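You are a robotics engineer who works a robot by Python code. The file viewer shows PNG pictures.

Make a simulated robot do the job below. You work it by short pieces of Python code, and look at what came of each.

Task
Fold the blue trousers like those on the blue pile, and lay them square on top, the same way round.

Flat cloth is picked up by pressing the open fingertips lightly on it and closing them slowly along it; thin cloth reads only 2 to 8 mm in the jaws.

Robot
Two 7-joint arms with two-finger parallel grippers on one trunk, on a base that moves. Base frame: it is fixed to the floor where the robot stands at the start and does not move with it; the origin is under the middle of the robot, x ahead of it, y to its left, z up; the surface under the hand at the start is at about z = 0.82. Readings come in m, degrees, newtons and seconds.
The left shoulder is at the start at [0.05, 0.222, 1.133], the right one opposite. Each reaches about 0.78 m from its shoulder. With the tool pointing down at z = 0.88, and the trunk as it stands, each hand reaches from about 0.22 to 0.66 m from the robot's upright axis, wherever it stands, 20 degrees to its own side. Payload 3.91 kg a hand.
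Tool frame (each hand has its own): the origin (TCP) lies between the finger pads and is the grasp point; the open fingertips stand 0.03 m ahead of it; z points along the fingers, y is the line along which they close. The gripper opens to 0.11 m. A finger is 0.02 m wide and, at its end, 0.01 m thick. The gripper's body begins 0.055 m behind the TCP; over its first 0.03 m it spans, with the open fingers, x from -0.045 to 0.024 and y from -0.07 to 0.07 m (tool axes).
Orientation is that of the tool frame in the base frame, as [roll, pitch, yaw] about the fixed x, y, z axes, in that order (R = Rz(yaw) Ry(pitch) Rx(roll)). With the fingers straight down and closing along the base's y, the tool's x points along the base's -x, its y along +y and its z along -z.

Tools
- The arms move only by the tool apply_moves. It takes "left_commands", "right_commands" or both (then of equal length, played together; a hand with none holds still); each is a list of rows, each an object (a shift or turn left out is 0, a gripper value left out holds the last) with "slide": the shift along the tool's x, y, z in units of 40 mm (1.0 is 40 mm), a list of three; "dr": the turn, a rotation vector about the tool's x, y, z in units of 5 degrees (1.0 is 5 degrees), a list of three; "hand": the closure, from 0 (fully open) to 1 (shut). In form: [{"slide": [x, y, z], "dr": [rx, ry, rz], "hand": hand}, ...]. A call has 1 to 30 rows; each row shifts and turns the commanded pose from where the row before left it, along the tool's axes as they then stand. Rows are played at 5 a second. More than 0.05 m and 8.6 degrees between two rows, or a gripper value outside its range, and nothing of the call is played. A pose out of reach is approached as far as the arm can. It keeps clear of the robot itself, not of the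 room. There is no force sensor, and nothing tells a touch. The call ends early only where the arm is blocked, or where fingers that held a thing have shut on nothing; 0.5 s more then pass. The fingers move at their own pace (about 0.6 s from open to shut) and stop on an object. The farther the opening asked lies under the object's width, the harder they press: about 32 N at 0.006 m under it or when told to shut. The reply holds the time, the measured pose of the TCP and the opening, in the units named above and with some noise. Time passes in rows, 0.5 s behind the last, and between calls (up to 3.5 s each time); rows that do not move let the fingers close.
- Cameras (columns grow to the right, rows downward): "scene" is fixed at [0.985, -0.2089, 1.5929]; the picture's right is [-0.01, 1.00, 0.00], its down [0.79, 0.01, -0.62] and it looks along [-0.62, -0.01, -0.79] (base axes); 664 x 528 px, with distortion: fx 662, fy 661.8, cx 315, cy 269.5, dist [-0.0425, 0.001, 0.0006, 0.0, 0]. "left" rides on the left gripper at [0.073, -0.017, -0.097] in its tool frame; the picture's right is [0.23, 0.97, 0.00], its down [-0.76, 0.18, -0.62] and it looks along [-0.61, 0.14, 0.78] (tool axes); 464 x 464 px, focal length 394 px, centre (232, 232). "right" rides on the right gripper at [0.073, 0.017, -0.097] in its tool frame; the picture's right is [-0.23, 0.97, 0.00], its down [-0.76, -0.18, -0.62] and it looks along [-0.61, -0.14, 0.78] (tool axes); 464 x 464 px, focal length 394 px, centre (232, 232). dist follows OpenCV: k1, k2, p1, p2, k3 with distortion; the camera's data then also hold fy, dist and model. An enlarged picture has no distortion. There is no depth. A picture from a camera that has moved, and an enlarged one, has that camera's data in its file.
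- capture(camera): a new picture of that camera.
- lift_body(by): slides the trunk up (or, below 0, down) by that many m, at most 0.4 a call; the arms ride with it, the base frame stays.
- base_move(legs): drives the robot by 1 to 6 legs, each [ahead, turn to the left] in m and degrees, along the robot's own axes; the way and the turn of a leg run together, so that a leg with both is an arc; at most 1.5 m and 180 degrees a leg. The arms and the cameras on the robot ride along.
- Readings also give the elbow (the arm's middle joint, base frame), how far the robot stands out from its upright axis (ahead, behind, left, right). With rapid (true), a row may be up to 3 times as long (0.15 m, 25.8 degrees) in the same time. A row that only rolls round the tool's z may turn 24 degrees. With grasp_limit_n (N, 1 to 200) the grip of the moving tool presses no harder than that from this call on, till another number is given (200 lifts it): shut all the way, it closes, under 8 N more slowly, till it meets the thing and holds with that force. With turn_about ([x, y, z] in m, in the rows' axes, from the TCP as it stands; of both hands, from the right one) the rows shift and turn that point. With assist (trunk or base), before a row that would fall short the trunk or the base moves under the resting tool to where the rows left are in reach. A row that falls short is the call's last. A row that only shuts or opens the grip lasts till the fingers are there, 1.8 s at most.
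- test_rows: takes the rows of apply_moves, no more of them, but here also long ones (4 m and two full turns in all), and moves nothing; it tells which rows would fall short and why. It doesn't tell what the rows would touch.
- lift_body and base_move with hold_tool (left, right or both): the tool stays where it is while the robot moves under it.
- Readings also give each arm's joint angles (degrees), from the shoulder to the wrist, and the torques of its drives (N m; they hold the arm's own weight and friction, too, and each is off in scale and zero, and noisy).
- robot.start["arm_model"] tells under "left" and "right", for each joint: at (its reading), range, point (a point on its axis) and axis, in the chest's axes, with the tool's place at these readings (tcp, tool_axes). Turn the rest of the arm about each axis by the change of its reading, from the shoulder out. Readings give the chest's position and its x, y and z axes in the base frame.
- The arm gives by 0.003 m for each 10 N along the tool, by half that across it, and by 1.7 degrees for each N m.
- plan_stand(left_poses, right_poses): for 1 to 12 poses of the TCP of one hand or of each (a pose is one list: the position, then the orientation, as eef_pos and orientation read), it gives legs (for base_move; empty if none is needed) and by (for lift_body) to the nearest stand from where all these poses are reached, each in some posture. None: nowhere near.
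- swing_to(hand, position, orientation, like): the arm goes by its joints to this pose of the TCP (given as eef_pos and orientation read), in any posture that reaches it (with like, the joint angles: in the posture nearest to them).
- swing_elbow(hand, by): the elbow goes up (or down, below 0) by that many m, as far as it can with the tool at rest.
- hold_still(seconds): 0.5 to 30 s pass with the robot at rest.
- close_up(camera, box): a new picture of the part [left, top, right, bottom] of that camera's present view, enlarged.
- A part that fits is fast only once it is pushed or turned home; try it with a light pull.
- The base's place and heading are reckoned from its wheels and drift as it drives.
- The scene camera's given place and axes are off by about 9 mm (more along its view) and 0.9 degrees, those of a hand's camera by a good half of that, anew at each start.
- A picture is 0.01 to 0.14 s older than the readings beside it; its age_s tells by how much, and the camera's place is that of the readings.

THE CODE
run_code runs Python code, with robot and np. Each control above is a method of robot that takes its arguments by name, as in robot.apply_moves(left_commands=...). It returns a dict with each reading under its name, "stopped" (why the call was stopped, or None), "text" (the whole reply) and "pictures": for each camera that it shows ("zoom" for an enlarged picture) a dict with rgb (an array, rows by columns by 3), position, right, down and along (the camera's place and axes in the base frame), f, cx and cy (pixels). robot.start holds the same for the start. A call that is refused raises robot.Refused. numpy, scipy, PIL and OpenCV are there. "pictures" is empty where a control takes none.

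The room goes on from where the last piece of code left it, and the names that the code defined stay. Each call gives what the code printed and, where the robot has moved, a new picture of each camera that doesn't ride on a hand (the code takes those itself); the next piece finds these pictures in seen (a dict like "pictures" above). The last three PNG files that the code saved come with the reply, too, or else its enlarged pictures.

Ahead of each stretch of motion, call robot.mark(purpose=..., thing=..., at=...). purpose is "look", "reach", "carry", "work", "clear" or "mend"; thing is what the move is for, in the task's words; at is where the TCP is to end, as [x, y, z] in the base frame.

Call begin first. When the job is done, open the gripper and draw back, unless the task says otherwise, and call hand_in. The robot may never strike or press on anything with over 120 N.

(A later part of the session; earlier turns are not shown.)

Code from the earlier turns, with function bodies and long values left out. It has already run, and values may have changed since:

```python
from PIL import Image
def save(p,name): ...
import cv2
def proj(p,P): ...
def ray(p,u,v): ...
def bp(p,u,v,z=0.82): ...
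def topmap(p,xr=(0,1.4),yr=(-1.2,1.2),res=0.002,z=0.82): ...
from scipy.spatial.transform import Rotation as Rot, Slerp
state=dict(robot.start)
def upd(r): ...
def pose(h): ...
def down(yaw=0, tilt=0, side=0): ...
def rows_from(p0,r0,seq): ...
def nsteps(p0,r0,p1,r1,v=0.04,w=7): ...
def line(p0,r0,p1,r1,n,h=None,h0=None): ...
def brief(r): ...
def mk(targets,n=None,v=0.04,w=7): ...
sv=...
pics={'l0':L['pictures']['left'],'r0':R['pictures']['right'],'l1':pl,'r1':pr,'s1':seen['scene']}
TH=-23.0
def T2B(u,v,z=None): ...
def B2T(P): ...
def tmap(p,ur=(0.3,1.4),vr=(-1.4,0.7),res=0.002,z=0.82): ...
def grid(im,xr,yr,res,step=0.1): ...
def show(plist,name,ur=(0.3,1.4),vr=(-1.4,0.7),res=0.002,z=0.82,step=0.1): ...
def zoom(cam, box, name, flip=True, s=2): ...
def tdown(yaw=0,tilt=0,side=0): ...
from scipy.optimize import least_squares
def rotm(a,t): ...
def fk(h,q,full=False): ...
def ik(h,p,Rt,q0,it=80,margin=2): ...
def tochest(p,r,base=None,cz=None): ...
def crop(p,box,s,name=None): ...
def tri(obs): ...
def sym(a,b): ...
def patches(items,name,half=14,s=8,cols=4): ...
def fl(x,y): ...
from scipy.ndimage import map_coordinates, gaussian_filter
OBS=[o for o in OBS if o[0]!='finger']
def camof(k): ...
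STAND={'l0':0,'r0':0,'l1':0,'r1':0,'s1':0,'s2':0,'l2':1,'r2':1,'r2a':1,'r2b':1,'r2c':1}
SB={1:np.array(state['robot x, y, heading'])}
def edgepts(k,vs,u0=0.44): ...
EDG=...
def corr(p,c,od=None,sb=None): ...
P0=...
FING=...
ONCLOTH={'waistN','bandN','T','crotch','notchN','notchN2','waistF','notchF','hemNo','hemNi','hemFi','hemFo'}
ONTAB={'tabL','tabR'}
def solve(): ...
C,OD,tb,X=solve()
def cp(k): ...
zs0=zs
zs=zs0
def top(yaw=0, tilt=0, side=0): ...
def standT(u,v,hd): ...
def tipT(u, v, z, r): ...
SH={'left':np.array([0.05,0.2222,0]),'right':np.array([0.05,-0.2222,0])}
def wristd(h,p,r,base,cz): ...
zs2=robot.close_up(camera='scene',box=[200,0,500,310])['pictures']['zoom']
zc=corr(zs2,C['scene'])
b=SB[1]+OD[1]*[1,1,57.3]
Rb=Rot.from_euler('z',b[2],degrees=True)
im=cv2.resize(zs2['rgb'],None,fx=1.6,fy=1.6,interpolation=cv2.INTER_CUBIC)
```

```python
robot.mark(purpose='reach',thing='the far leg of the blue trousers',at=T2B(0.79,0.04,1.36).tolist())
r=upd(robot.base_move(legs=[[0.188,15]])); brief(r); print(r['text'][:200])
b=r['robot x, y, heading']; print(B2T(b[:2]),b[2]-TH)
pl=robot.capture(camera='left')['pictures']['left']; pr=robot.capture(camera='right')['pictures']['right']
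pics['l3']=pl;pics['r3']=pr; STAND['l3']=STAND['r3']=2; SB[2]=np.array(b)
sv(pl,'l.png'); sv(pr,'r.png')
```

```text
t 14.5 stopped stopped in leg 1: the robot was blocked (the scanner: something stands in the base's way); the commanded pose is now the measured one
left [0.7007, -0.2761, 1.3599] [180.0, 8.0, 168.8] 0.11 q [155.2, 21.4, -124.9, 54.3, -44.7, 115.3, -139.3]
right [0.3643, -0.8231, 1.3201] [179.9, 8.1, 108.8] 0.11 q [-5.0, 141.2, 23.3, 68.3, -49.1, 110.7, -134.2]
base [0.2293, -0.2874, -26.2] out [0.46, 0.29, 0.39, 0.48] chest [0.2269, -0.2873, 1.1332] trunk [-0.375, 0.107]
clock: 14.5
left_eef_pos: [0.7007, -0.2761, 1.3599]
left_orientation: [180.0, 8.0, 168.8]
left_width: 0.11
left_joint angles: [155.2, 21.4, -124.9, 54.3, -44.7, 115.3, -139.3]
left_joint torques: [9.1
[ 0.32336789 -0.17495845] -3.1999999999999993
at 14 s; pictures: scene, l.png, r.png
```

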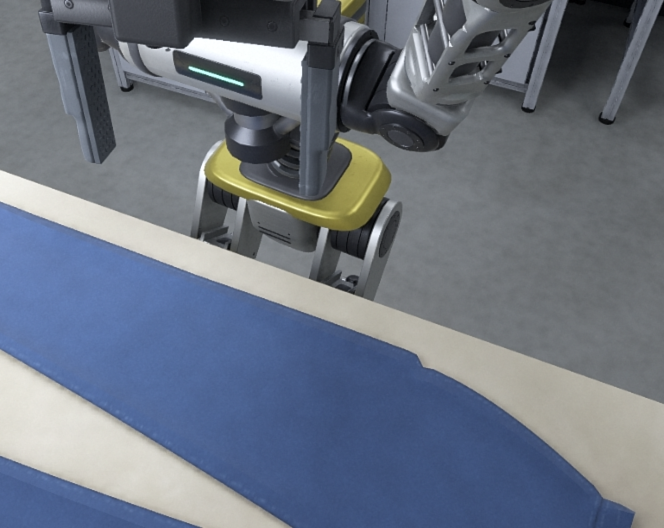

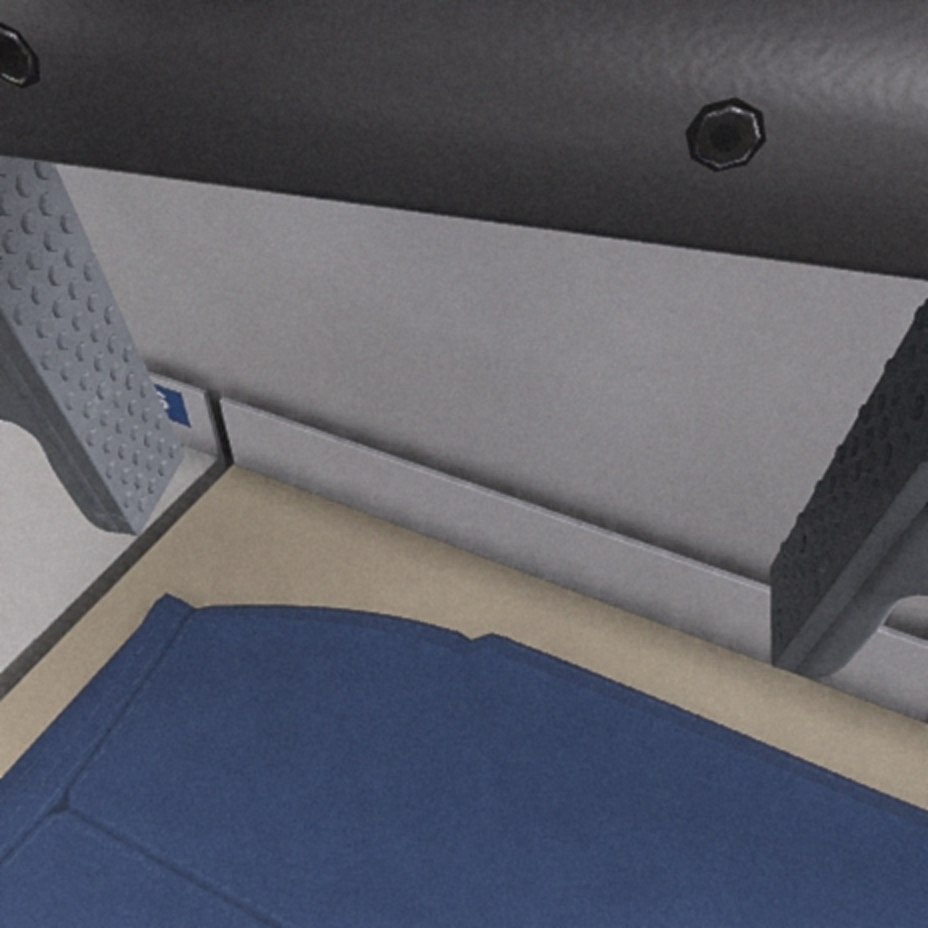

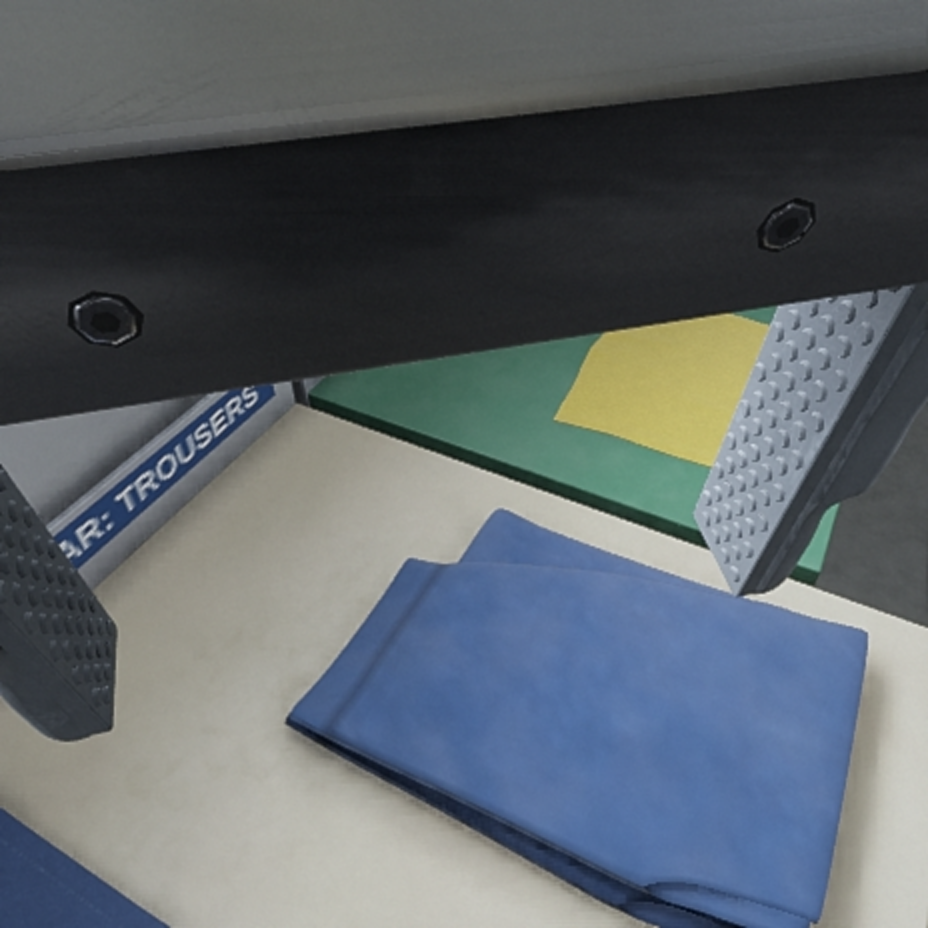

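```python
N=[('waistF','l3',*fl(165,593)),('notchF','l3',*fl(473,639)),('T','l3',*fl(65,804)),
('pWR','r3',*fl(408,559)),('pWR','r2',*fl(60+107/4.64,440+499/4.64)),('pWR','r1',*fl(600+632/4.64,310+152/4.64)),
('pFR','r3',*fl(500,508)),('pFR','r2',*fl(60+560/4.64,440+230/4.64)),
('pNR','r3',*fl(867,631)),('pNR','r2',*fl(360+650/4.64,510+185/4.64)),
('pWL','r3',*fl(287,718)),('pWL','r1',*fl(600+143/4.64,310+398/4.64)),
('pCr','r3',*fl(644,889)),('pCr','r2',*fl(240+120/4.64,720+393/4.64)),('pCr','r1',*fl(748+553/5.155,470+391/5.155)),
('pNL','r2',*fl(240+822/4.64,720+395/4.64)),('pNL','r3',*fl(818,920)),
('pCr2','r2',*fl(240+50/4.64,720+498/4.64)),('pCr2','r1',*fl(748+421/5.155,470+462/5.155)),('pCr2','r3',*fl(627,904))]
patches([(n+' '+k,pics[k],u,v) for n,k,u,v in N],'p.png',cols=5)
OBS+=N
C,OD,tb,X=solve()
show([cp('r3')],'m.png',ur=(0.4,1.0),vr=(-1.15,-0.55),res=0.0007,z=0.85,step=0.05)
```

```text
rms 0.571255826977663 table [ 0.81795426  0.43435034 -0.00116555] sd [0.00255293 0.00130142 0.00323011] fg [0.00953716 0.05544733 0.02956149]
left [-0.0035 -0.0054  0.0056] [0.19 0.15 0.09]
right [-0.004   0.0061  0.0012] [-0.29 -0.55 -0.32]
scene [-0.0012 -0.0008  0.0212] [ 0.96 -0.31 -0.43]
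{1: array([-0.0004,  0.0014,  0.3563]), 2: array([0.001 , 0.0031, 0.1052])}
T [0.783 0.355 0.823]
bandN [0.594 0.378 0.826]
crotch [0.781 0.134 0.824]
hemFi [ 0.865 -0.594  0.824]
hemFo [ 1.069 -0.6    0.824]
hemNi [ 0.704 -0.594  0.824]
hemNo [ 0.503 -0.598  0.824]
notchF [1.055 0.135 0.824]
notchN [0.511 0.133 0.823]
notchN2 [0.496 0.119 0.824]
pCr [ 0.608 -0.752  0.86 ]
pCr2 [ 0.618 -0.742  0.839]
pFR [ 0.845 -1.016  0.851]
pNL [ 0.507 -0.785  0.858]
pNR [ 0.513 -1.024  0.859]
pWL [ 0.881 -0.736  0.867]
pWR [ 0.888 -0.919  0.855]
tabL [0.435 0.469 0.818]
tabR [ 0.436 -1.089  0.818]
waistF [0.973 0.418 0.824]
waistN [0.599 0.415 0.828]
at 14 s; pictures: p.png, m.png
```

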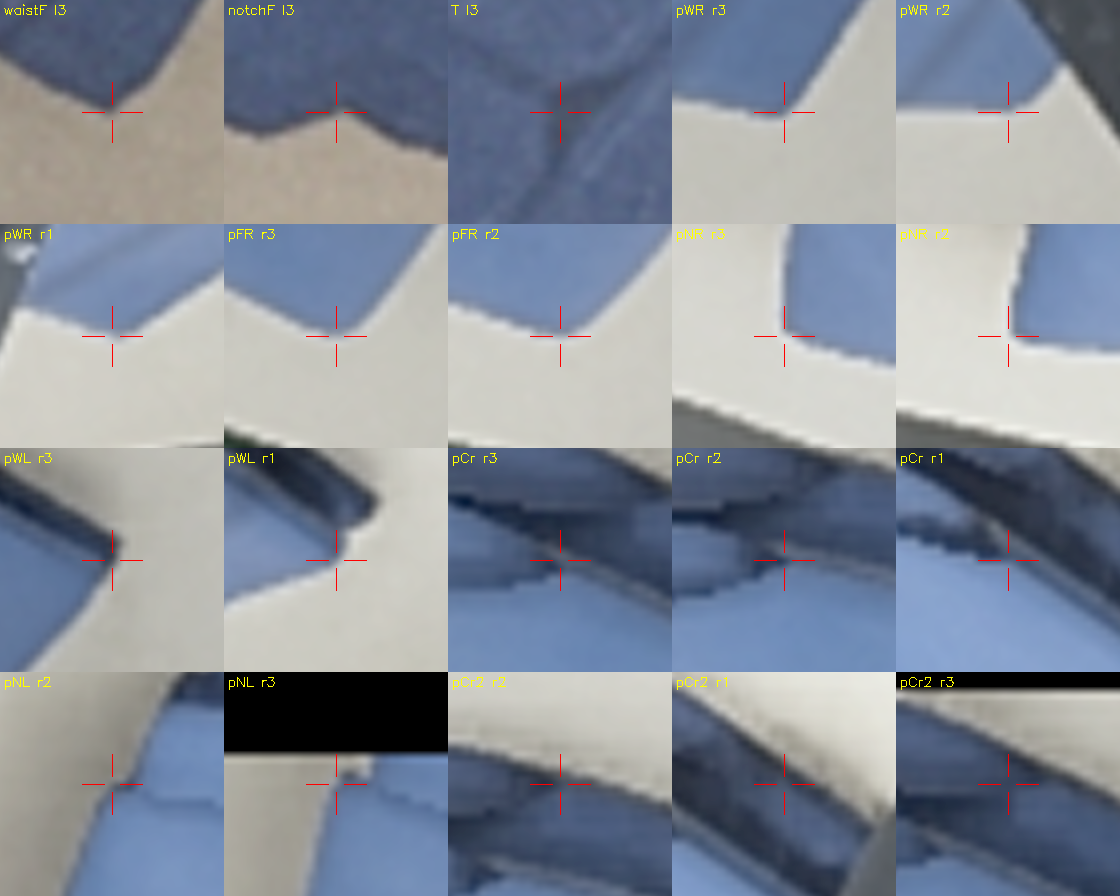

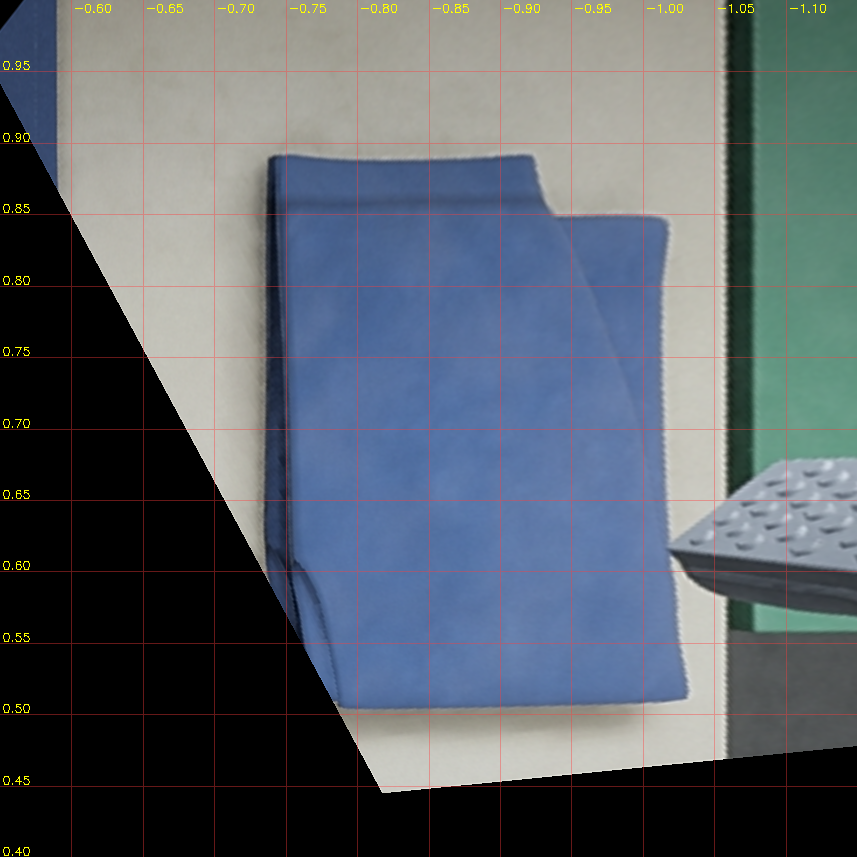

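```python
show([cp('l3')],'m.png',ur=(0.75,1.2),vr=(-0.15,0.5),res=0.0007,z=0.824,step=0.05)
show([cp('r1')],'m2.png',ur=(0.45,1.2),vr=(-0.75,-0.1),res=0.0008,z=0.824,step=0.05)
for cz in(1.133,1.05):
  for tilt in(30,35,40,45):
    o=[]
    for h,u,v,yaw in[('left',0.995,0.30,0),('left',0.995,0.30,15),('right',1.045,-0.555,0),('right',1.045,-0.555,-5)]:
        r_=top(yaw,tilt); o.append(round(float(wristd(h,tipT(u,v,0.82,r_),r_,None,cz)),3))
    print(cz,tilt,o)
```

```text
1.133 30 [0.58, 0.572, 0.614, 0.612]
1.133 35 [0.568, 0.558, 0.6, 0.598]
1.133 40 [0.557, 0.546, 0.588, 0.586]
1.133 45 [0.548, 0.535, 0.577, 0.575]
1.05 30 [0.569, 0.561, 0.604, 0.602]
1.05 35 [0.555, 0.546, 0.588, 0.586]
1.05 40 [0.543, 0.531, 0.574, 0.572]
1.05 45 [0.531, 0.518, 0.561, 0.559]
at 14 s; pictures: m.png, m2.png
```

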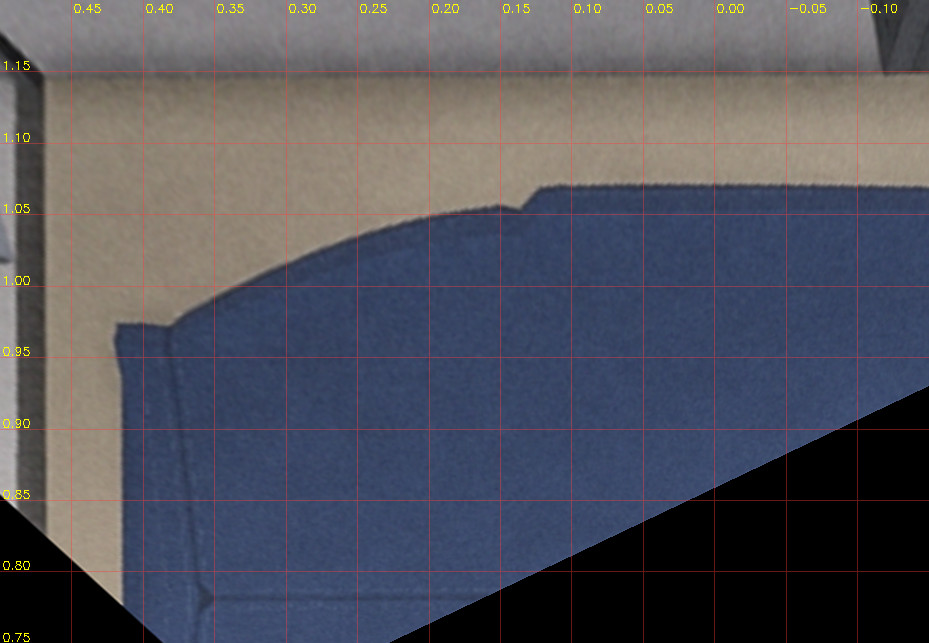

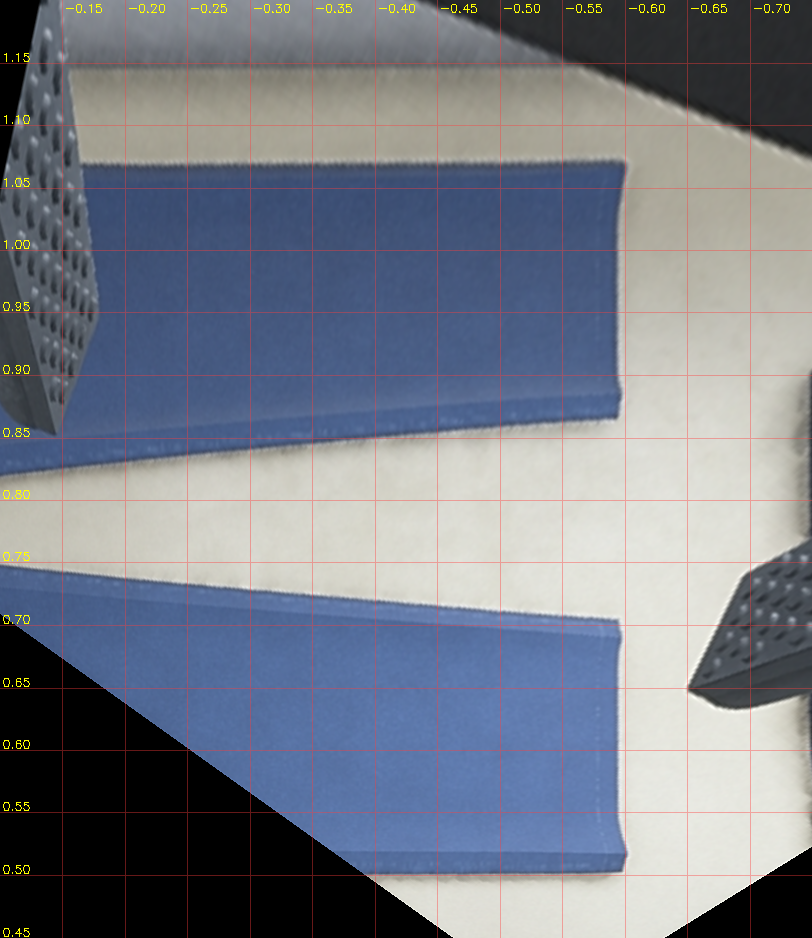

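```python
from scipy.interpolate import PchipInterpolator
def curve(h,wps,n,ease=True,hand=None):
    # wps: list of (t,p,R[,closure]) with t in (0,1]; starts at the present pose
    p0,r0=pose(h); ts=[0]+[w[0] for w in wps]
    P=PchipInterpolator(ts,np.array([p0]+[w[1] for w in wps])); S=Slerp(ts,Rot.concatenate([r0]+[w[2] for w in wps]))
    s=np.arange(1,n+1)/n
    if ease: s=0.5*s+0.5*(3*s**2-2*s**3)
    s=np.clip(s,0,1)
    hs=[None]*n if hand is None else np.interp(s,*hand)
    return [(P(t),S(t),hh) for t,hh in zip(s,hs)]
def cmds(seqs):
    c={h+'_commands':rows_from(*pose(h),s) for h,s in seqs.items()}
    for k,rows in c.items():
        ms=max(np.linalg.norm(r_['slide'])*0.04 for r_ in rows); mr=max(np.linalg.norm(r_['dr'])*5 for r_ in rows)
        print(k,len(rows),'max step %.3f m %.1f deg'%(ms,mr))
    return c
def test(c):
    t=robot.test_rows(**c)['text']; print(t); return 'every row' in t
def rz(a): return Rot.from_euler('z',a,degrees=True)
def cl(w): return 1-w/0.11
RL=top(10,35); RR=top(-3,45)
HL=tipT(0.992,0.295,0.865,RL); HR=tipT(1.043,-0.55,0.865,RR)
seq={'left':curve('left',[(0.5,T2B(0.83,0.19,1.10),tdown(5,20)*rz(-95)),(1,HL,RL)],28,hand=([0,0.5,1],[0,0,cl(0.065)])),
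     'right':curve('right',[(0.5,T2B(0.86,-0.58,1.09),tdown(-5,25)*rz(112)),(1,HR,RR)],28,hand=([0,0.5,1],[0,0,cl(0.065)]))}
c=cmds(seq); test(c)
def simq(h,s,base=None,cz=None,q=None,show=True):
    q=state[h+'_joint angles'] if q is None else q
    for i,(p,r_,_) in enumerate(s):
        q,e,a=ik(h,*tochest(p,r_,base,cz),q)
        if show and (i%4==3 or e>0.002): print(h,i+1,np.round(q),round(e,4),round(a,1))
    return q
for h in seq: simq(h,seq[h])
```

```text
left_commands 28 max step 0.026 m 8.1 deg
right_commands 28 max step 0.026 m 6.5 deg
right hand would fall short: row 22, 23, 24, 25, 26, 27, 28 (row 22: joint 1, 2 at its end (1 is at the shoulder); short by 0.005 m and 1.0 degrees; another posture of the arm reaches the last pose; with assist the robot looks for a place from which the rows are in reach)
left 4 [ 159.   33. -131.   72.  -46.  103. -121.] 0.0 0.0
left 8 [ 161.   44. -141.   87.  -52.   89.  -98.] 0.0 0.0
left 12 [ 157.   55. -145.   94.  -66.   78.  -70.] 0.0 0.0
left 16 [ 144.   61. -145.   91.  -76.   65.  -41.] 0.0 0.0
left 20 [ 130.   60. -145.   81.  -77.   48.  -17.] 0.0 0.0
left 24 [ 114.   53. -143.   66.  -70.   35.    1.] 0.0 0.0
left 28 [ 101.   46. -139.   50.  -62.   31.   10.] 0.0 0.0
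right 4 [  -8.  139.   21.   74.  -47.   99. -117.] 0.0 0.0
right 8 [-15. 139.  18.  79. -46.  81. -96.] 0.0 0.0
right 12 [-26. 141.  16.  82. -45.  60. -71.] 0.0 0.0
right 16 [-41. 145.  17.  77. -43.  41. -47.] 0.0 0.0
right 20 [-59. 145.  27.  68. -50.  30. -22.] 0.0001 0.0
right 22 [-64. 145.  30.  67. -57.  23.  -7.] 0.0109 1.3
right 23 [-64. 145.  28.  69. -61.  18.   3.] 0.0239 2.3
right 24 [-64. 145.  27.  71. -67.  15.  13.] 0.0369 2.9
right 25 [-64. 145.  26.  72. -74.  12.  25.] 0.0494 3.2
right 26 [-64. 145.  25.  73. -83.  11.  36.] 0.0609 3.4
right 27 [-64. 145.  24.  74. -91.  10.  48.] 0.0712 3.5
right 28 [-64. 145.  24.  74. -98.   9.  58.] 0.08 3.5
at 14 s; pictures: scene
```

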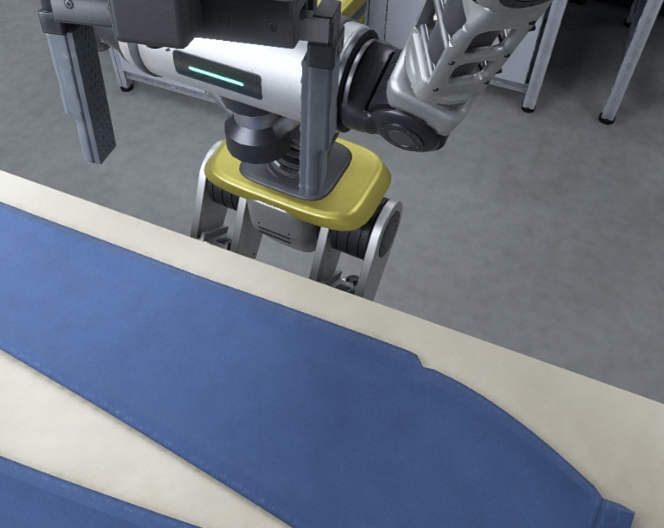

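```python
for (u,v,z) in[(0.90,-0.57,0.95),(0.80,-0.60,1.0)]:
    rr=top(-3,38); pp=tipT(u,v,z,rr)
    q,e,a=ik('right',*tochest(pp,rr),[85,55,-80,70,-80,45,0]); print(np.round(q),e,a)
    q0=np.array(state['right_joint angles']); b=state['robot x, y, heading']
    for s in np.linspace(0,1,9):
        p,Rt,pts,_=fk('right',q0+(q-q0)*s,True)
        W=lambda p:np.round(B2T(rz(b[2]).apply(p)+[b[0],b[1],1.133]),2)
        print(round(s,2),W(p),W(pts[3]),np.round(Rt[:,2],2))
    q2=simq('right',line(pp,rr,HR,RR,8),q=q); print(ik('right',*tochest(tipT(1.043,-0.55,0.82,RR),RR),q2))
```

```text
[  92.   63.  -93.   90. -109.   55.   34.] 9.58869108726013e-06 0.003954984844016896
0.0 [ 0.66 -0.61  1.32] [ 0.39 -0.58  1.37] [ 0.1  -0.1  -0.99]
0.12 [ 0.62 -0.71  1.28] [ 0.34 -0.62  1.33] [ 0.19 -0.1  -0.98]
0.25 [ 0.6  -0.78  1.22] [ 0.32 -0.65  1.28] [ 0.25 -0.08 -0.97]
0.38 [ 0.6  -0.82  1.13] [ 0.31 -0.68  1.23] [ 0.28 -0.06 -0.96]
0.5 [ 0.64 -0.82  1.05] [ 0.32 -0.69  1.18] [ 0.31 -0.03 -0.95]
0.62 [ 0.7  -0.79  0.99] [ 0.36 -0.7   1.14] [ 0.35 -0.01 -0.94]
0.75 [ 0.77 -0.73  0.96] [ 0.4  -0.69  1.12] [ 0.41 -0.   -0.91]
0.88 [ 0.83 -0.65  0.96] [ 0.45 -0.68  1.12] [ 0.5  -0.   -0.86]
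1.0 [ 0.89 -0.57  0.98] [ 0.5  -0.66  1.14] [ 0.62  0.   -0.79]
right 4 [  86.   50.  -94.   71. -111.   45.   31.] 0.0 0.0
right 8 [  79.   32.  -91.   41. -103.   35.   16.] 0.0 0.0
(array([ 74.3401464 ,  27.79694056, -89.83303612,  33.46822734,
       -99.85872006,  29.89144953,  11.08682046]), np.float64(6.935198673020261e-05), np.float64(0.016489599724345612))
[  96.   82.  -87.  110. -105.   64.   31.] 6.567953773937976e-05 0.023715036276696768
0.0 [ 0.66 -0.61  1.32] [ 0.39 -0.58  1.37] [ 0.1  -0.1  -0.99]
0.12 [ 0.62 -0.69  1.29] [ 0.34 -0.61  1.34] [ 0.17 -0.13 -0.98]
0.25 [ 0.59 -0.75  1.24] [ 0.31 -0.64  1.3 ] [ 0.21 -0.14 -0.97]
0.38 [ 0.58 -0.79  1.18] [ 0.29 -0.66  1.26] [ 0.25 -0.13 -0.96]
0.5 [ 0.6  -0.79  1.11] [ 0.29 -0.68  1.22] [ 0.29 -0.11 -0.95]
0.62 [ 0.64 -0.77  1.06] [ 0.3  -0.69  1.18] [ 0.34 -0.08 -0.93]
0.75 [ 0.69 -0.73  1.03] [ 0.33 -0.7   1.15] [ 0.42 -0.06 -0.9 ]
0.88 [ 0.75 -0.67  1.02] [ 0.37 -0.7   1.14] [ 0.52 -0.03 -0.86]
1.0 [ 0.79 -0.6   1.03] [ 0.4  -0.69  1.14] [ 0.62  0.   -0.79]
right 4 [  88.   61.  -92.   86. -113.   49.   34.] 0.0 0.0
right 8 [  79.   32.  -90.   41. -103.   35.   16.] 0.0 0.0
(array([  74.1043707 ,   27.79427725,  -89.0166796 ,   33.46696807,
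       -100.49552428,   30.1036135 ,   11.00895951]), np.float64(6.83781934972348e-05), np.float64(0.016241352638178705))
at 14 s; pictures: none, as the robot has not moved
```

```python
rr=top(-3,38); pp=tipT(0.88,-0.57,0.97,rr)
q,e,a=ik('right',*tochest(pp,rr),[85,55,-80,70,-80,45,0])
robot.mark(purpose='reach',thing='the far leg of the blue trousers',at=HR.tolist())
r=upd(robot.swing_to(hand='right',position=pp.tolist(),orientation=rr.as_euler('xyz',degrees=True).tolist(),like=q.tolist())); brief(r)
seq={'left':curve('left',[(0.5,T2B(0.83,0.19,1.10),tdown(5,20)*rz(-95)),(1,HL,RL)],28,hand=([0,0.5,1],[0,0,cl(0.065)])),
     'right':curve('right',[(1,HR,RR)],28,hand=([0,0.5,1],[0,0,cl(0.065)]))}
c=cmds(seq)
def caps(tag,st=None):
    for h in('left','right'):
        k=h[0]+tag; pics[k]=robot.capture(camera=h)['pictures'][h]; STAND[k]=max(SB) if st is None else st; sv(pics[k],h[0]+'.png',flip=False)
if test(c):
    r=upd(robot.apply_moves(**c)); brief(r); print(HL,HR,r['left_joint torques'],r['right_joint torques']); caps('4')
```

```text
t 18.8 stopped None
left [0.7005, -0.2765, 1.3601] [179.9, 8.0, 168.8] 0.11 q [155.3, 21.0, -125.3, 53.9, -44.4, 115.4, -139.6]
right [0.5772, -0.8638, 0.9996] [-179.8, -37.8, -26.2] 0.11 q [93.5, 65.5, -91.3, 94.5, -108.4, 59.2, 34.2]
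base [0.2293, -0.2874, -26.2] out [0.6, 0.29, 0.39, 0.54] chest [0.2269, -0.2874, 1.1322] trunk [-0.375, 0.107]
left_commands 28 max step 0.027 m 8.1 deg
right_commands 28 max step 0.009 m 0.3 deg
every row is in reach
t 25.3 stopped None
left [1.0191, -0.1142, 0.8944] [179.8, -34.9, -12.6] 0.0664 q [93.0, 50.0, -118.9, 48.8, -78.2, 37.3, 13.5]
right [0.7325, -0.9073, 0.8929] [179.7, -45.2, -25.6] 0.064 q [78.4, 30.9, -88.6, 39.8, -103.8, 35.1, 14.9]
base [0.2293, -0.2874, -26.2] out [0.76, 0.29, 0.56, 0.41] chest [0.2269, -0.2872, 1.1333] trunk [-0.375, 0.107]
[ 1.01922272 -0.11393611  0.89502354] [ 0.7321558  -0.90745574  0.89293072] [13.86, -1.11, 4.86, -2.64, 0.07, -0.68, -0.01] [14.9, 1.04, 5.04, 0.04, -0.07, -0.8, -0.02]
at 25 s; pictures: scene, l.png, r.png
```

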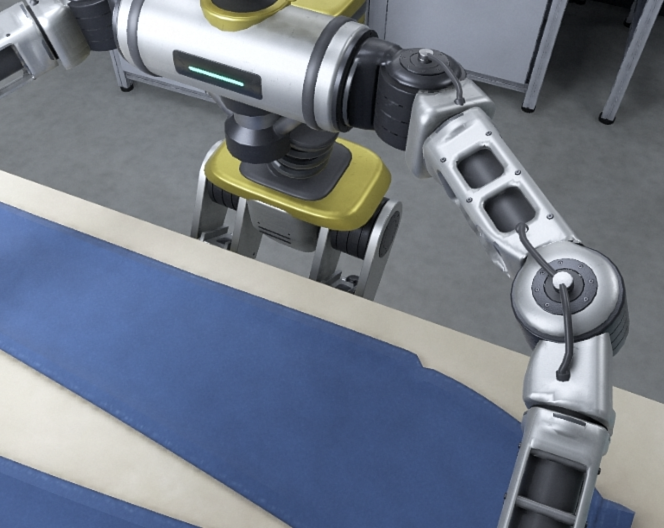

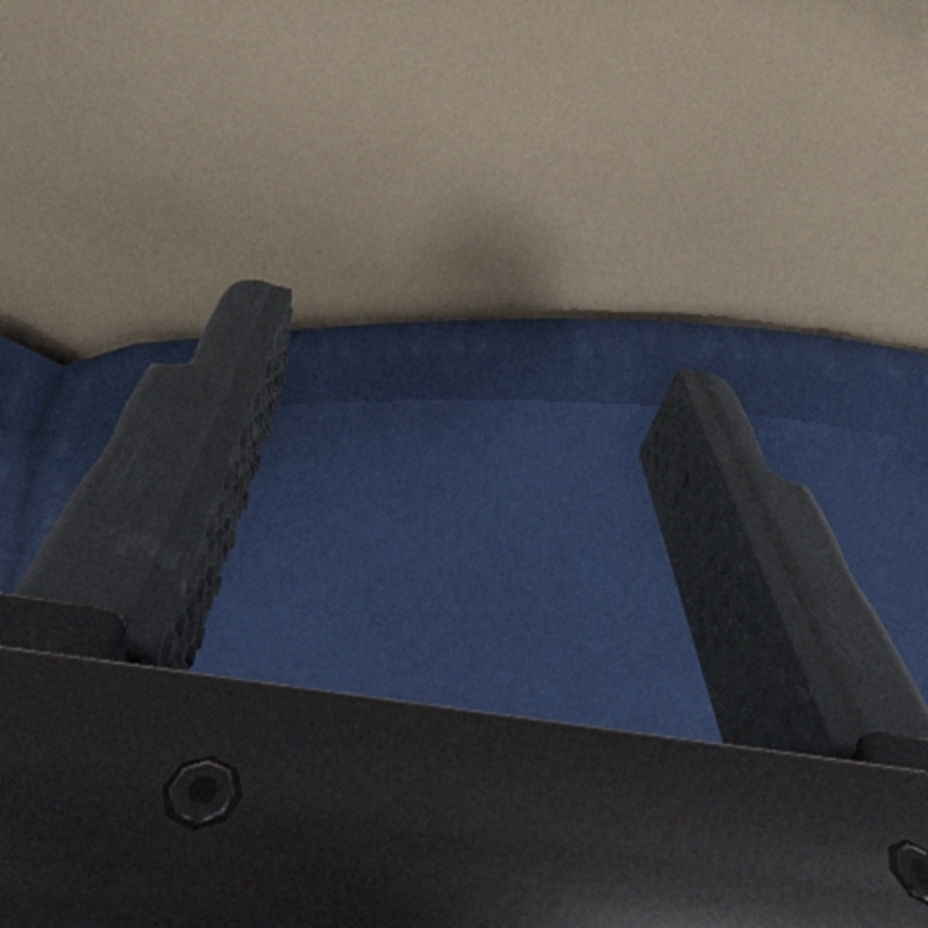

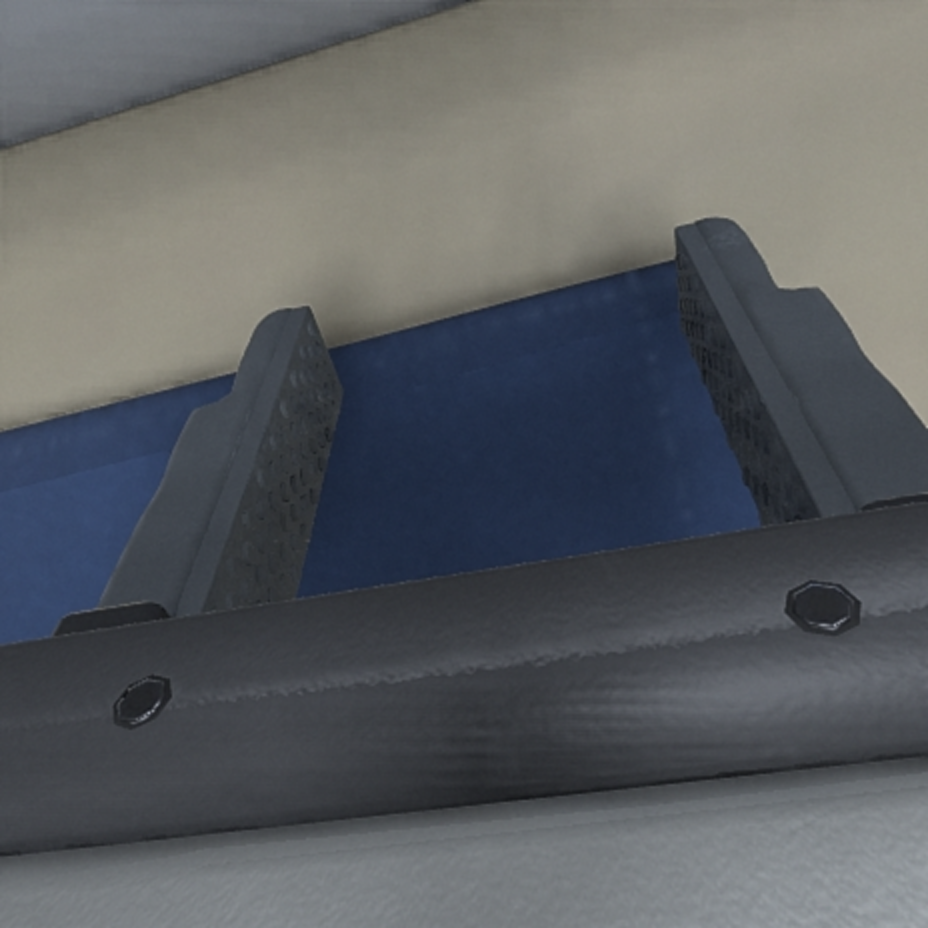

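```python
def tipsof(p,r,w):
    return [[p+r.apply([sx*0.0095,sy*(w/2+o),0.03]) for sx,o in((-1,0),(1,0),(1,0.008),(-1,0.008))] for sy in(-1,1)]
def overlay(k,polys,ur,vr,res=0.0004,z=0.824,step=0.02):
    im,_=tmap(cp(k),ur,vr,res,z); im=np.clip((im/255.)**0.7*255,0,255).astype(np.uint8); im=grid(im,ur,vr,res,step)
    for poly in polys:
        pts=np.array([[(vr[1]-B2T(P)[1])/res,(ur[1]-B2T(P)[0])/res] for P in poly]).astype(np.int32); cv2.polylines(im,[pts],True,(0,255,0),1)
    return im
Image.fromarray(np.hstack([overlay('l4',tipsof(*pose('left'),0.065),(0.94,1.14),(0.18,0.42)),overlay('r4',tipsof(*pose('right'),0.065),(0.98,1.18),(-0.68,-0.44))])).save('m.png')
```

```text
at 25 s; pictures: m.png
```

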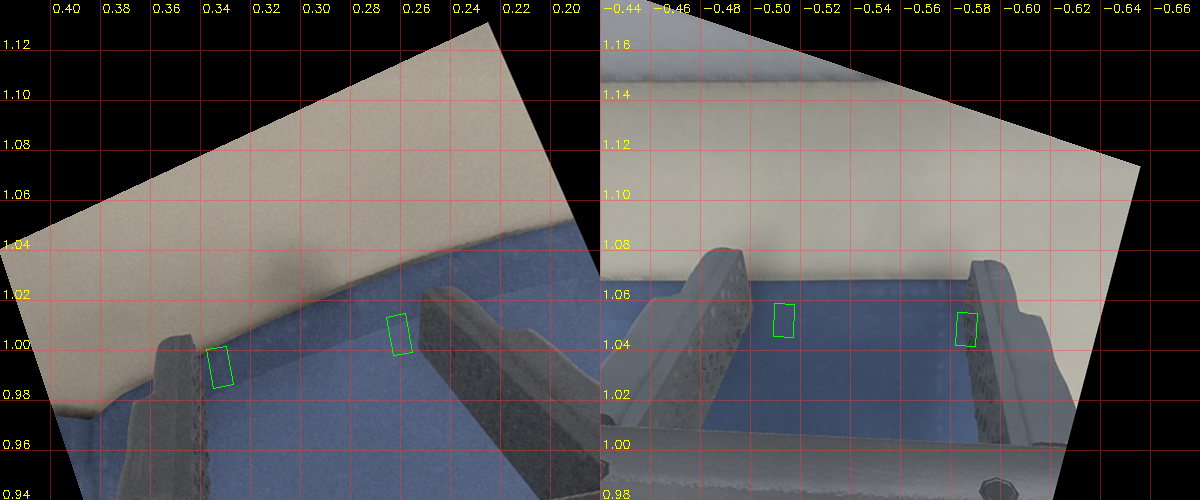

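```python
mpose=lambda h:(np.array(state[h+'_eef_pos'],float), Rot.from_euler('xyz',state[h+'_orientation'],degrees=True))
CMD={h:mpose(h) for h in('left','right')}
def pose(h): return CMD[h]
def sync(hs=('left','right')):
    for h in hs: CMD[h]=mpose(h)
def force(h,tau,tau0):
    _,_,pts,axs=fk(h,state[h+'_joint angles'],True); p=fk(h,state[h+'_joint angles'])[0]
    J=np.array([np.cross(a,p-c) for a,c in zip(axs,pts)])
    return -np.linalg.lstsq(J,np.array(tau)-np.array(tau0),rcond=None)[0]
def go(seqs,quiet=False,**kw):
    c={h+'_commands':rows_from(*pose(h),s) for h,s in seqs.items()}
    r=upd(robot.apply_moves(**c,**kw))
    if r['stopped'] or 'short' in r['text']: print('!!',r['stopped'],r['text'][-400:]); sync(seqs.keys())
    else:
        for h,s in seqs.items(): CMD[h]=(np.array(s[-1][0]),s[-1][1])
    if not quiet:
        for h in seqs:
            p,rr=mpose(h); print(h,'tcpT',np.round(B2T(p),4),'err mm',np.round(B2T(p-CMD[h][0])*1000,1),'ang',np.round(np.degrees((rr*CMD[h][1].inv()).as_rotvec()),1),'w',r[h+'_width'],'tau',r[h+'_joint torques'])
    return r
RL=top(17,35); RR=top(-1,45)
PLu,PLv=0.994,0.293; PRu,PRv=1.046,-0.547
robot.mark(purpose='reach',thing='the far leg of the blue trousers',at=tipT(PRu,PRv,0.82,RR).tolist())
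r=go({'left':curve('left',[(1,tipT(PLu,PLv,0.826,RL),RL)],5),'right':curve('right',[(1,tipT(PRu,PRv,0.826,RR),RR)],5)})
tau0={h:r[h+'_joint torques'] for h in('left','right')}
r=go({'left':curve('left',[(1,tipT(PLu,PLv,0.821,RL),RL)],2),'right':curve('right',[(1,tipT(PRu,PRv,0.821,RR),RR)],2)})
for h in tau0: print(h,force(h,r[h+'_joint torques'],tau0[h]))
caps('5')
```

```text
left tcpT [0.9854 0.2905 0.8563] err mm [0.4 0.3 0.3] ang [-0.  -0.3 -0.3] w 0.0634 tau [13.73, -0.69, 4.22, -2.86, 0.07, -0.6, 0.01]
right tcpT [ 1.0316 -0.5467  0.854 ] err mm [0.1 0.1 0.1] ang [ 0.2 -0.1 -0.1] w 0.064 tau [14.7, 1.59, 3.71, 0.46, 0.0, -0.93, -0.02]
left tcpT [0.9851 0.2908 0.8528] err mm [0.1 0.6 1.8] ang [-0.  -0.4 -0.3] w 0.0634 tau [12.95, -1.15, 3.61, -2.58, -0.05, -0.41, 0.08]
right tcpT [ 1.0317 -0.5465  0.8506] err mm [0.2 0.2 1.7] ang [ 0.  -0.2 -0.2] w 0.064 tau [12.46, 1.48, 3.29, -0.36, 0.21, -0.36, -0.02]
left [-0.86581061  0.04421476  1.98031396]
right [-2.47645572  0.64967414  4.34680483]
at 28 s; pictures: scene, l.png, r.png
```

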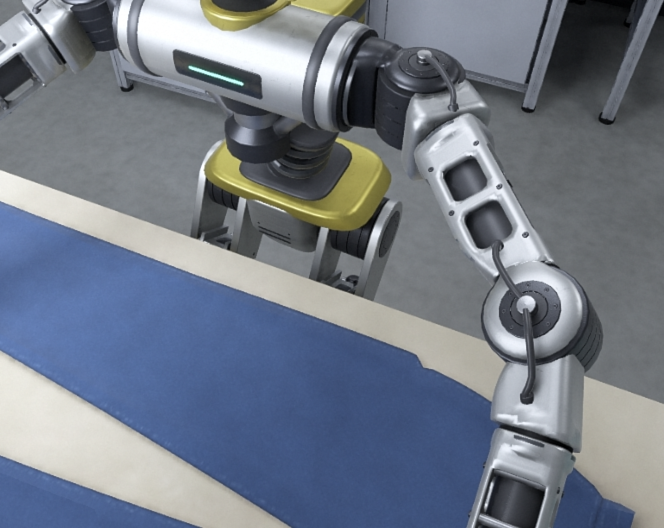

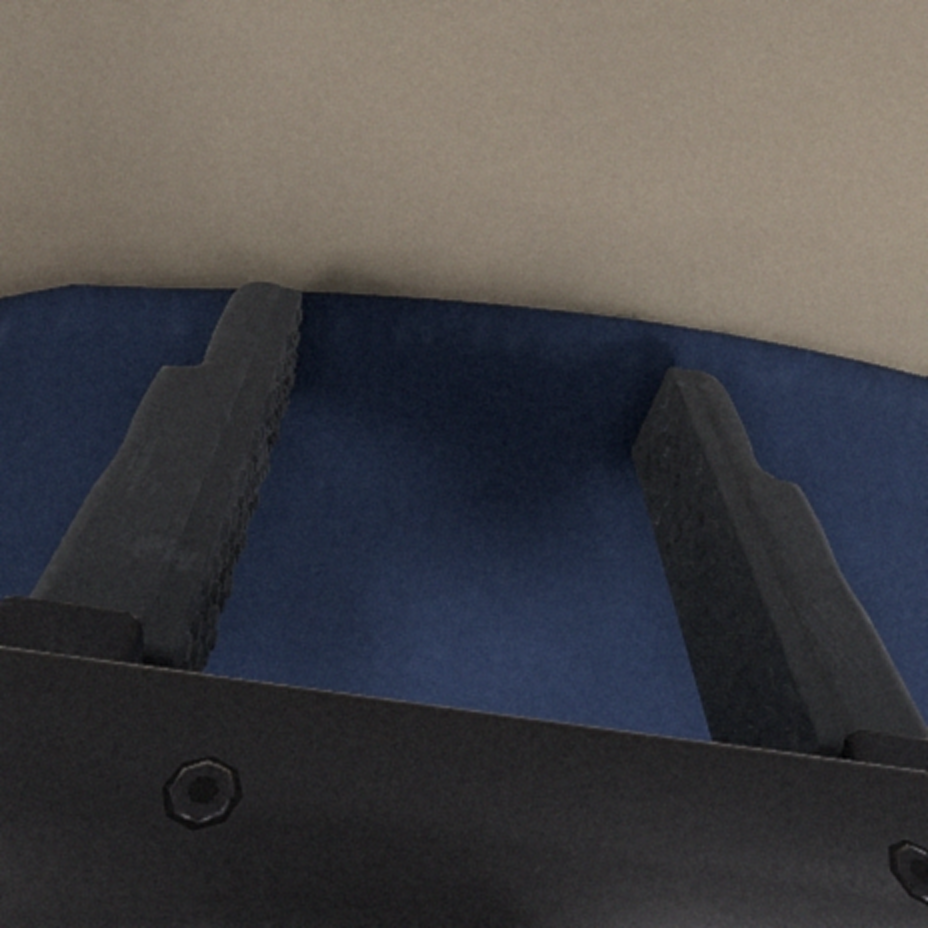

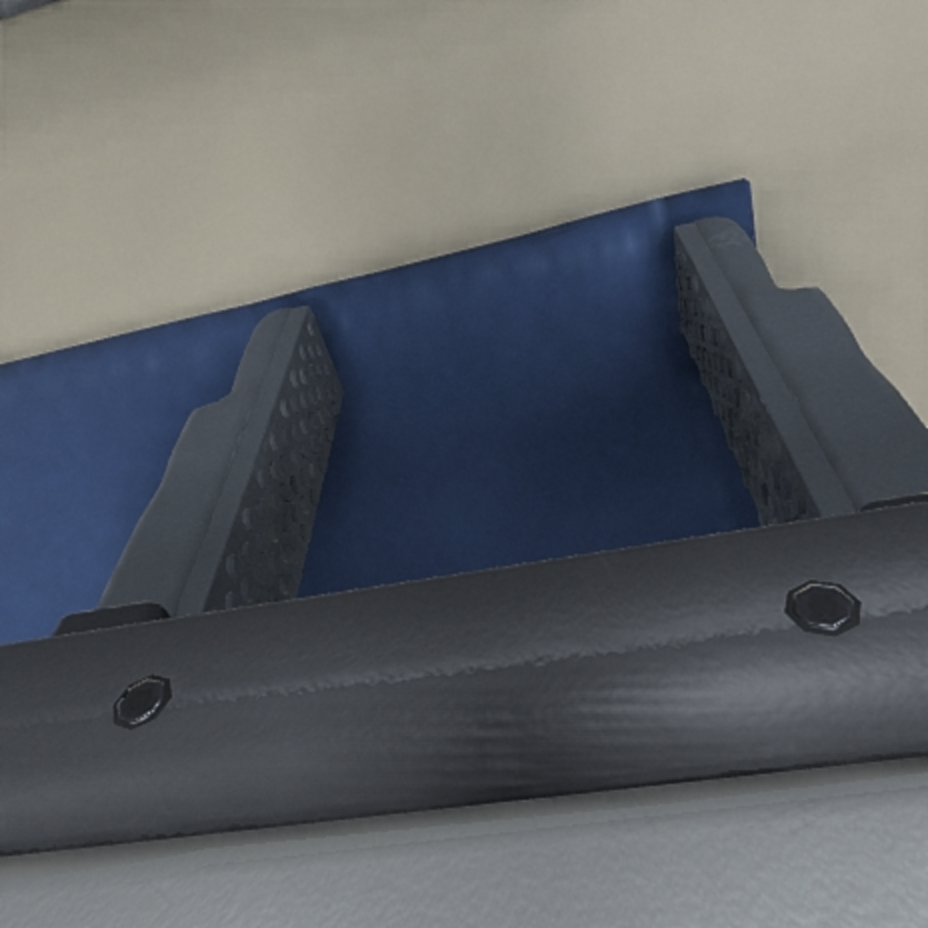

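```python
def pinchseq(p0,p1,r,w0,n=8):
    out=[]
    for i in range(1,n+1):
        t=i/n; w=w0+(0.014-w0)*t
        out.append((p0+(p1-p0)*t*(w0-0.014)/w0,r,cl(w)))
    out+= [(p1,r,1.0)]*3
    return out
robot.mark(purpose='work',thing='the far leg of the blue trousers',at=tipT(PRu,PRv+0.026,0.82,RR).tolist())
sL=pinchseq(tipT(PLu,PLv,0.820,RL),tipT(PLu+0.007,PLv-0.024,0.820,RL),RL,0.064)
sR=pinchseq(tipT(PRu,PRv,0.8205,RR),tipT(PRu,PRv+0.026,0.8205,RR),RR,0.064)
r=go({'left':sL,'right':sR})
for h in tau0: print(h,force(h,r[h+'_joint torques'],tau0[h]))
caps('6')
```

```text
left tcpT [0.9919 0.2678 0.8526] err mm [-0.1  1.5  2.6] ang [ 0.2 -0.4 -0. ] w 0.0036 tau [12.39, -1.77, 3.44, -1.91, 0.17, -0.31, 0.08]
right tcpT [ 1.032  -0.5213  0.8505] err mm [ 0.5 -0.5  2.1] ang [ 0.1 -0.1 -0.3] w 0.0044 tau [12.72, 1.22, 3.23, 0.63, 0.11, -0.41, 0.03]
left [-0.12399188  1.35353175  2.61891086]
right [ 1.30533174 -0.53896511  2.33455573]
at 30 s; pictures: scene, l.png, r.png
```

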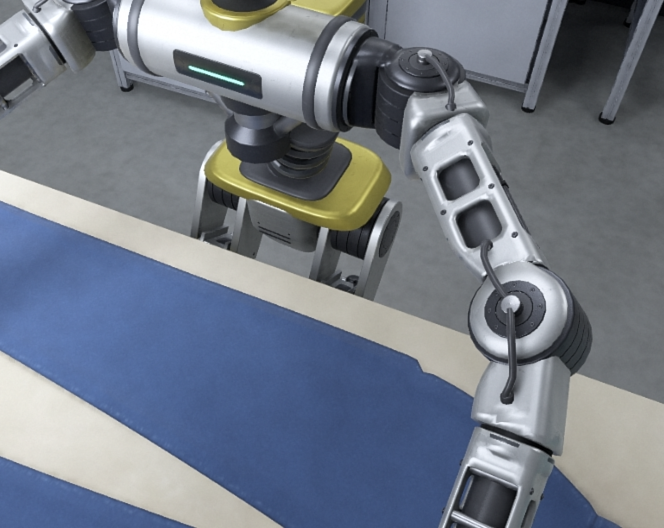

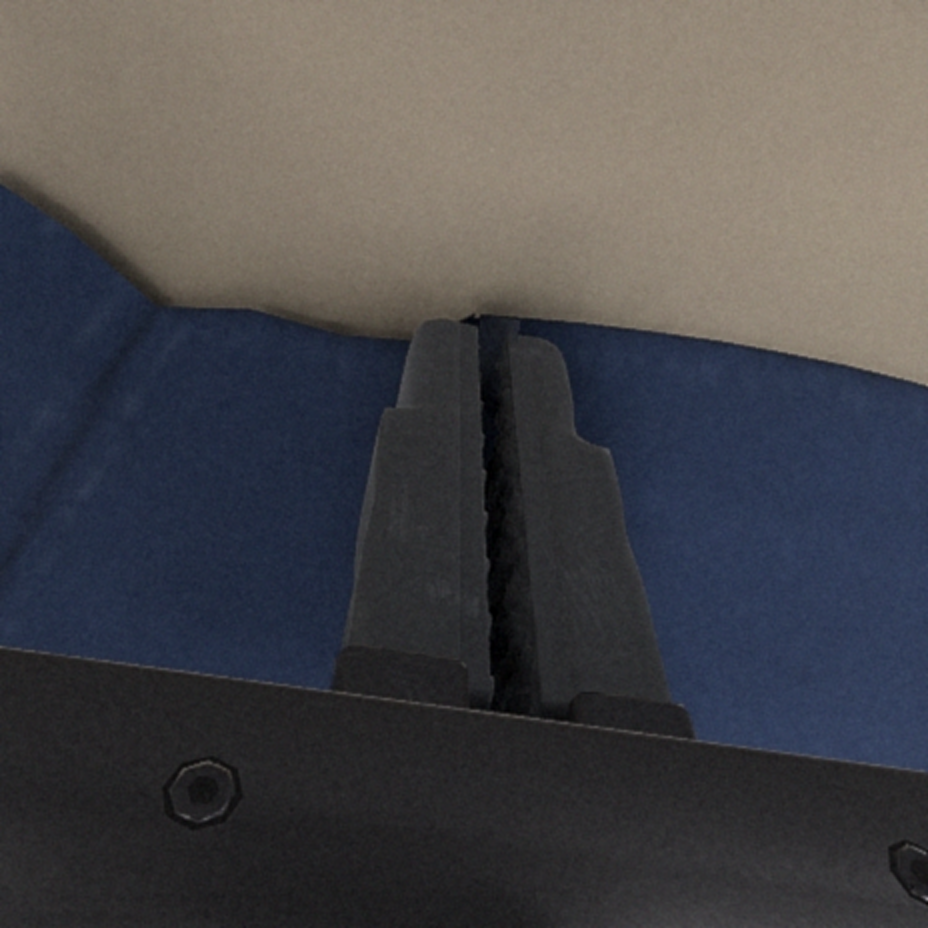

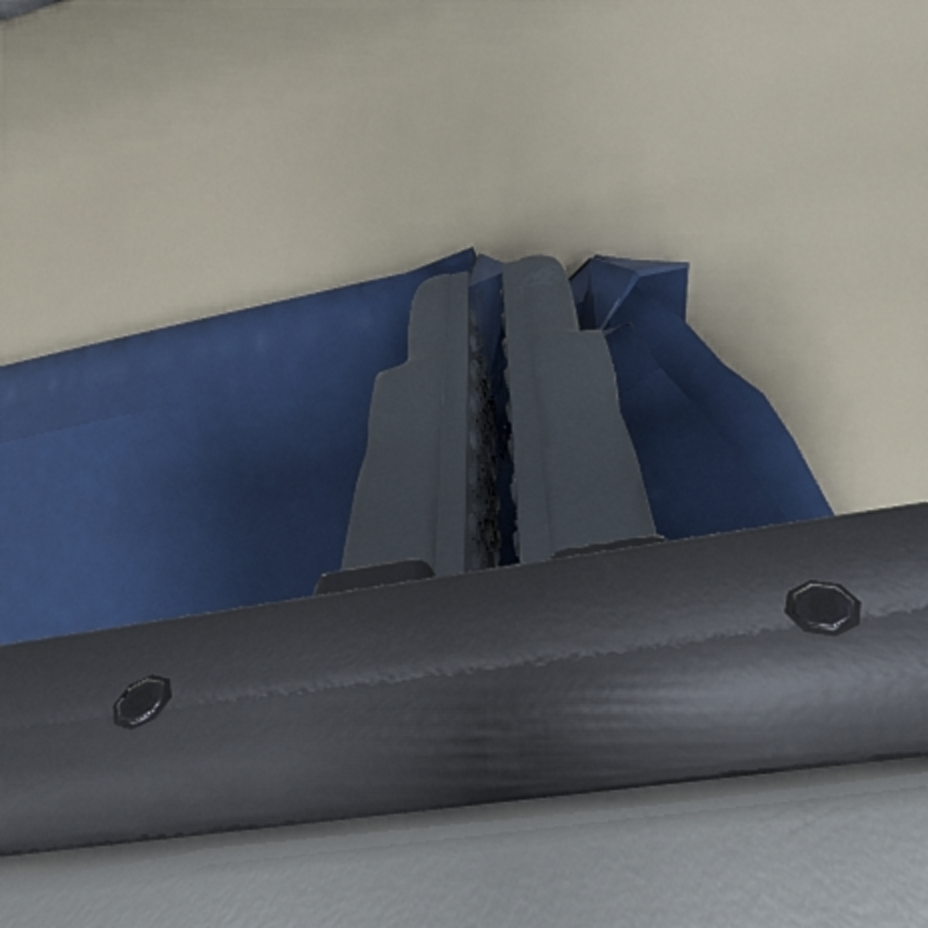

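```python
UF={'left':0.782,'right':0.785}; RAD={'left':0.219,'right':0.261}; VV={'left':0.269,'right':-0.521}
def arcpose(h,a,tilt,yaw,k=1.0,dv=0):
    r_=top(yaw,tilt); R_=RAD[h]
    return tipT(UF[h]+R_*np.cos(np.radians(a))*(1-(1-k)*np.sin(np.radians(a))),VV[h]+dv,0.823+R_*np.sin(np.radians(a))*k,r_),r_
A=[4,10,18,27,36,45,54,62,69,75,79,81]
seq={'left':[(*arcpose('left',a,35+20*a/81,17-10*a/81,0.88),None) for a in A],'right':[(*arcpose('right',a,45+10*a/81,-1,0.88),None) for a in A]}
c=cmds(seq)
if test(c):
    robot.mark(purpose='work',thing='the far leg of the blue trousers',at=seq['right'][-1][0].tolist())
    r=go(seq); caps('7')
```

```text
left_commands 12 max step 0.033 m 2.5 deg
right_commands 12 max step 0.039 m 1.1 deg
every row is in reach
left tcpT [0.7936 0.2676 1.0387] err mm [0.4 0.9 0.4] ang [ 0.1  0.1 -0.1] w 0.0036 tau [5.09, -6.64, 6.98, -1.13, -0.44, -0.69, 0.03]
right tcpT [ 0.802  -0.5204  1.0752] err mm [0.1 0.3 0.4] ang [0.2 0.  0. ] w 0.0043 tau [7.59, -0.65, 8.71, -2.48, -0.81, -0.42, -0.13]
at 35 s; pictures: scene, l.png, r.png
```

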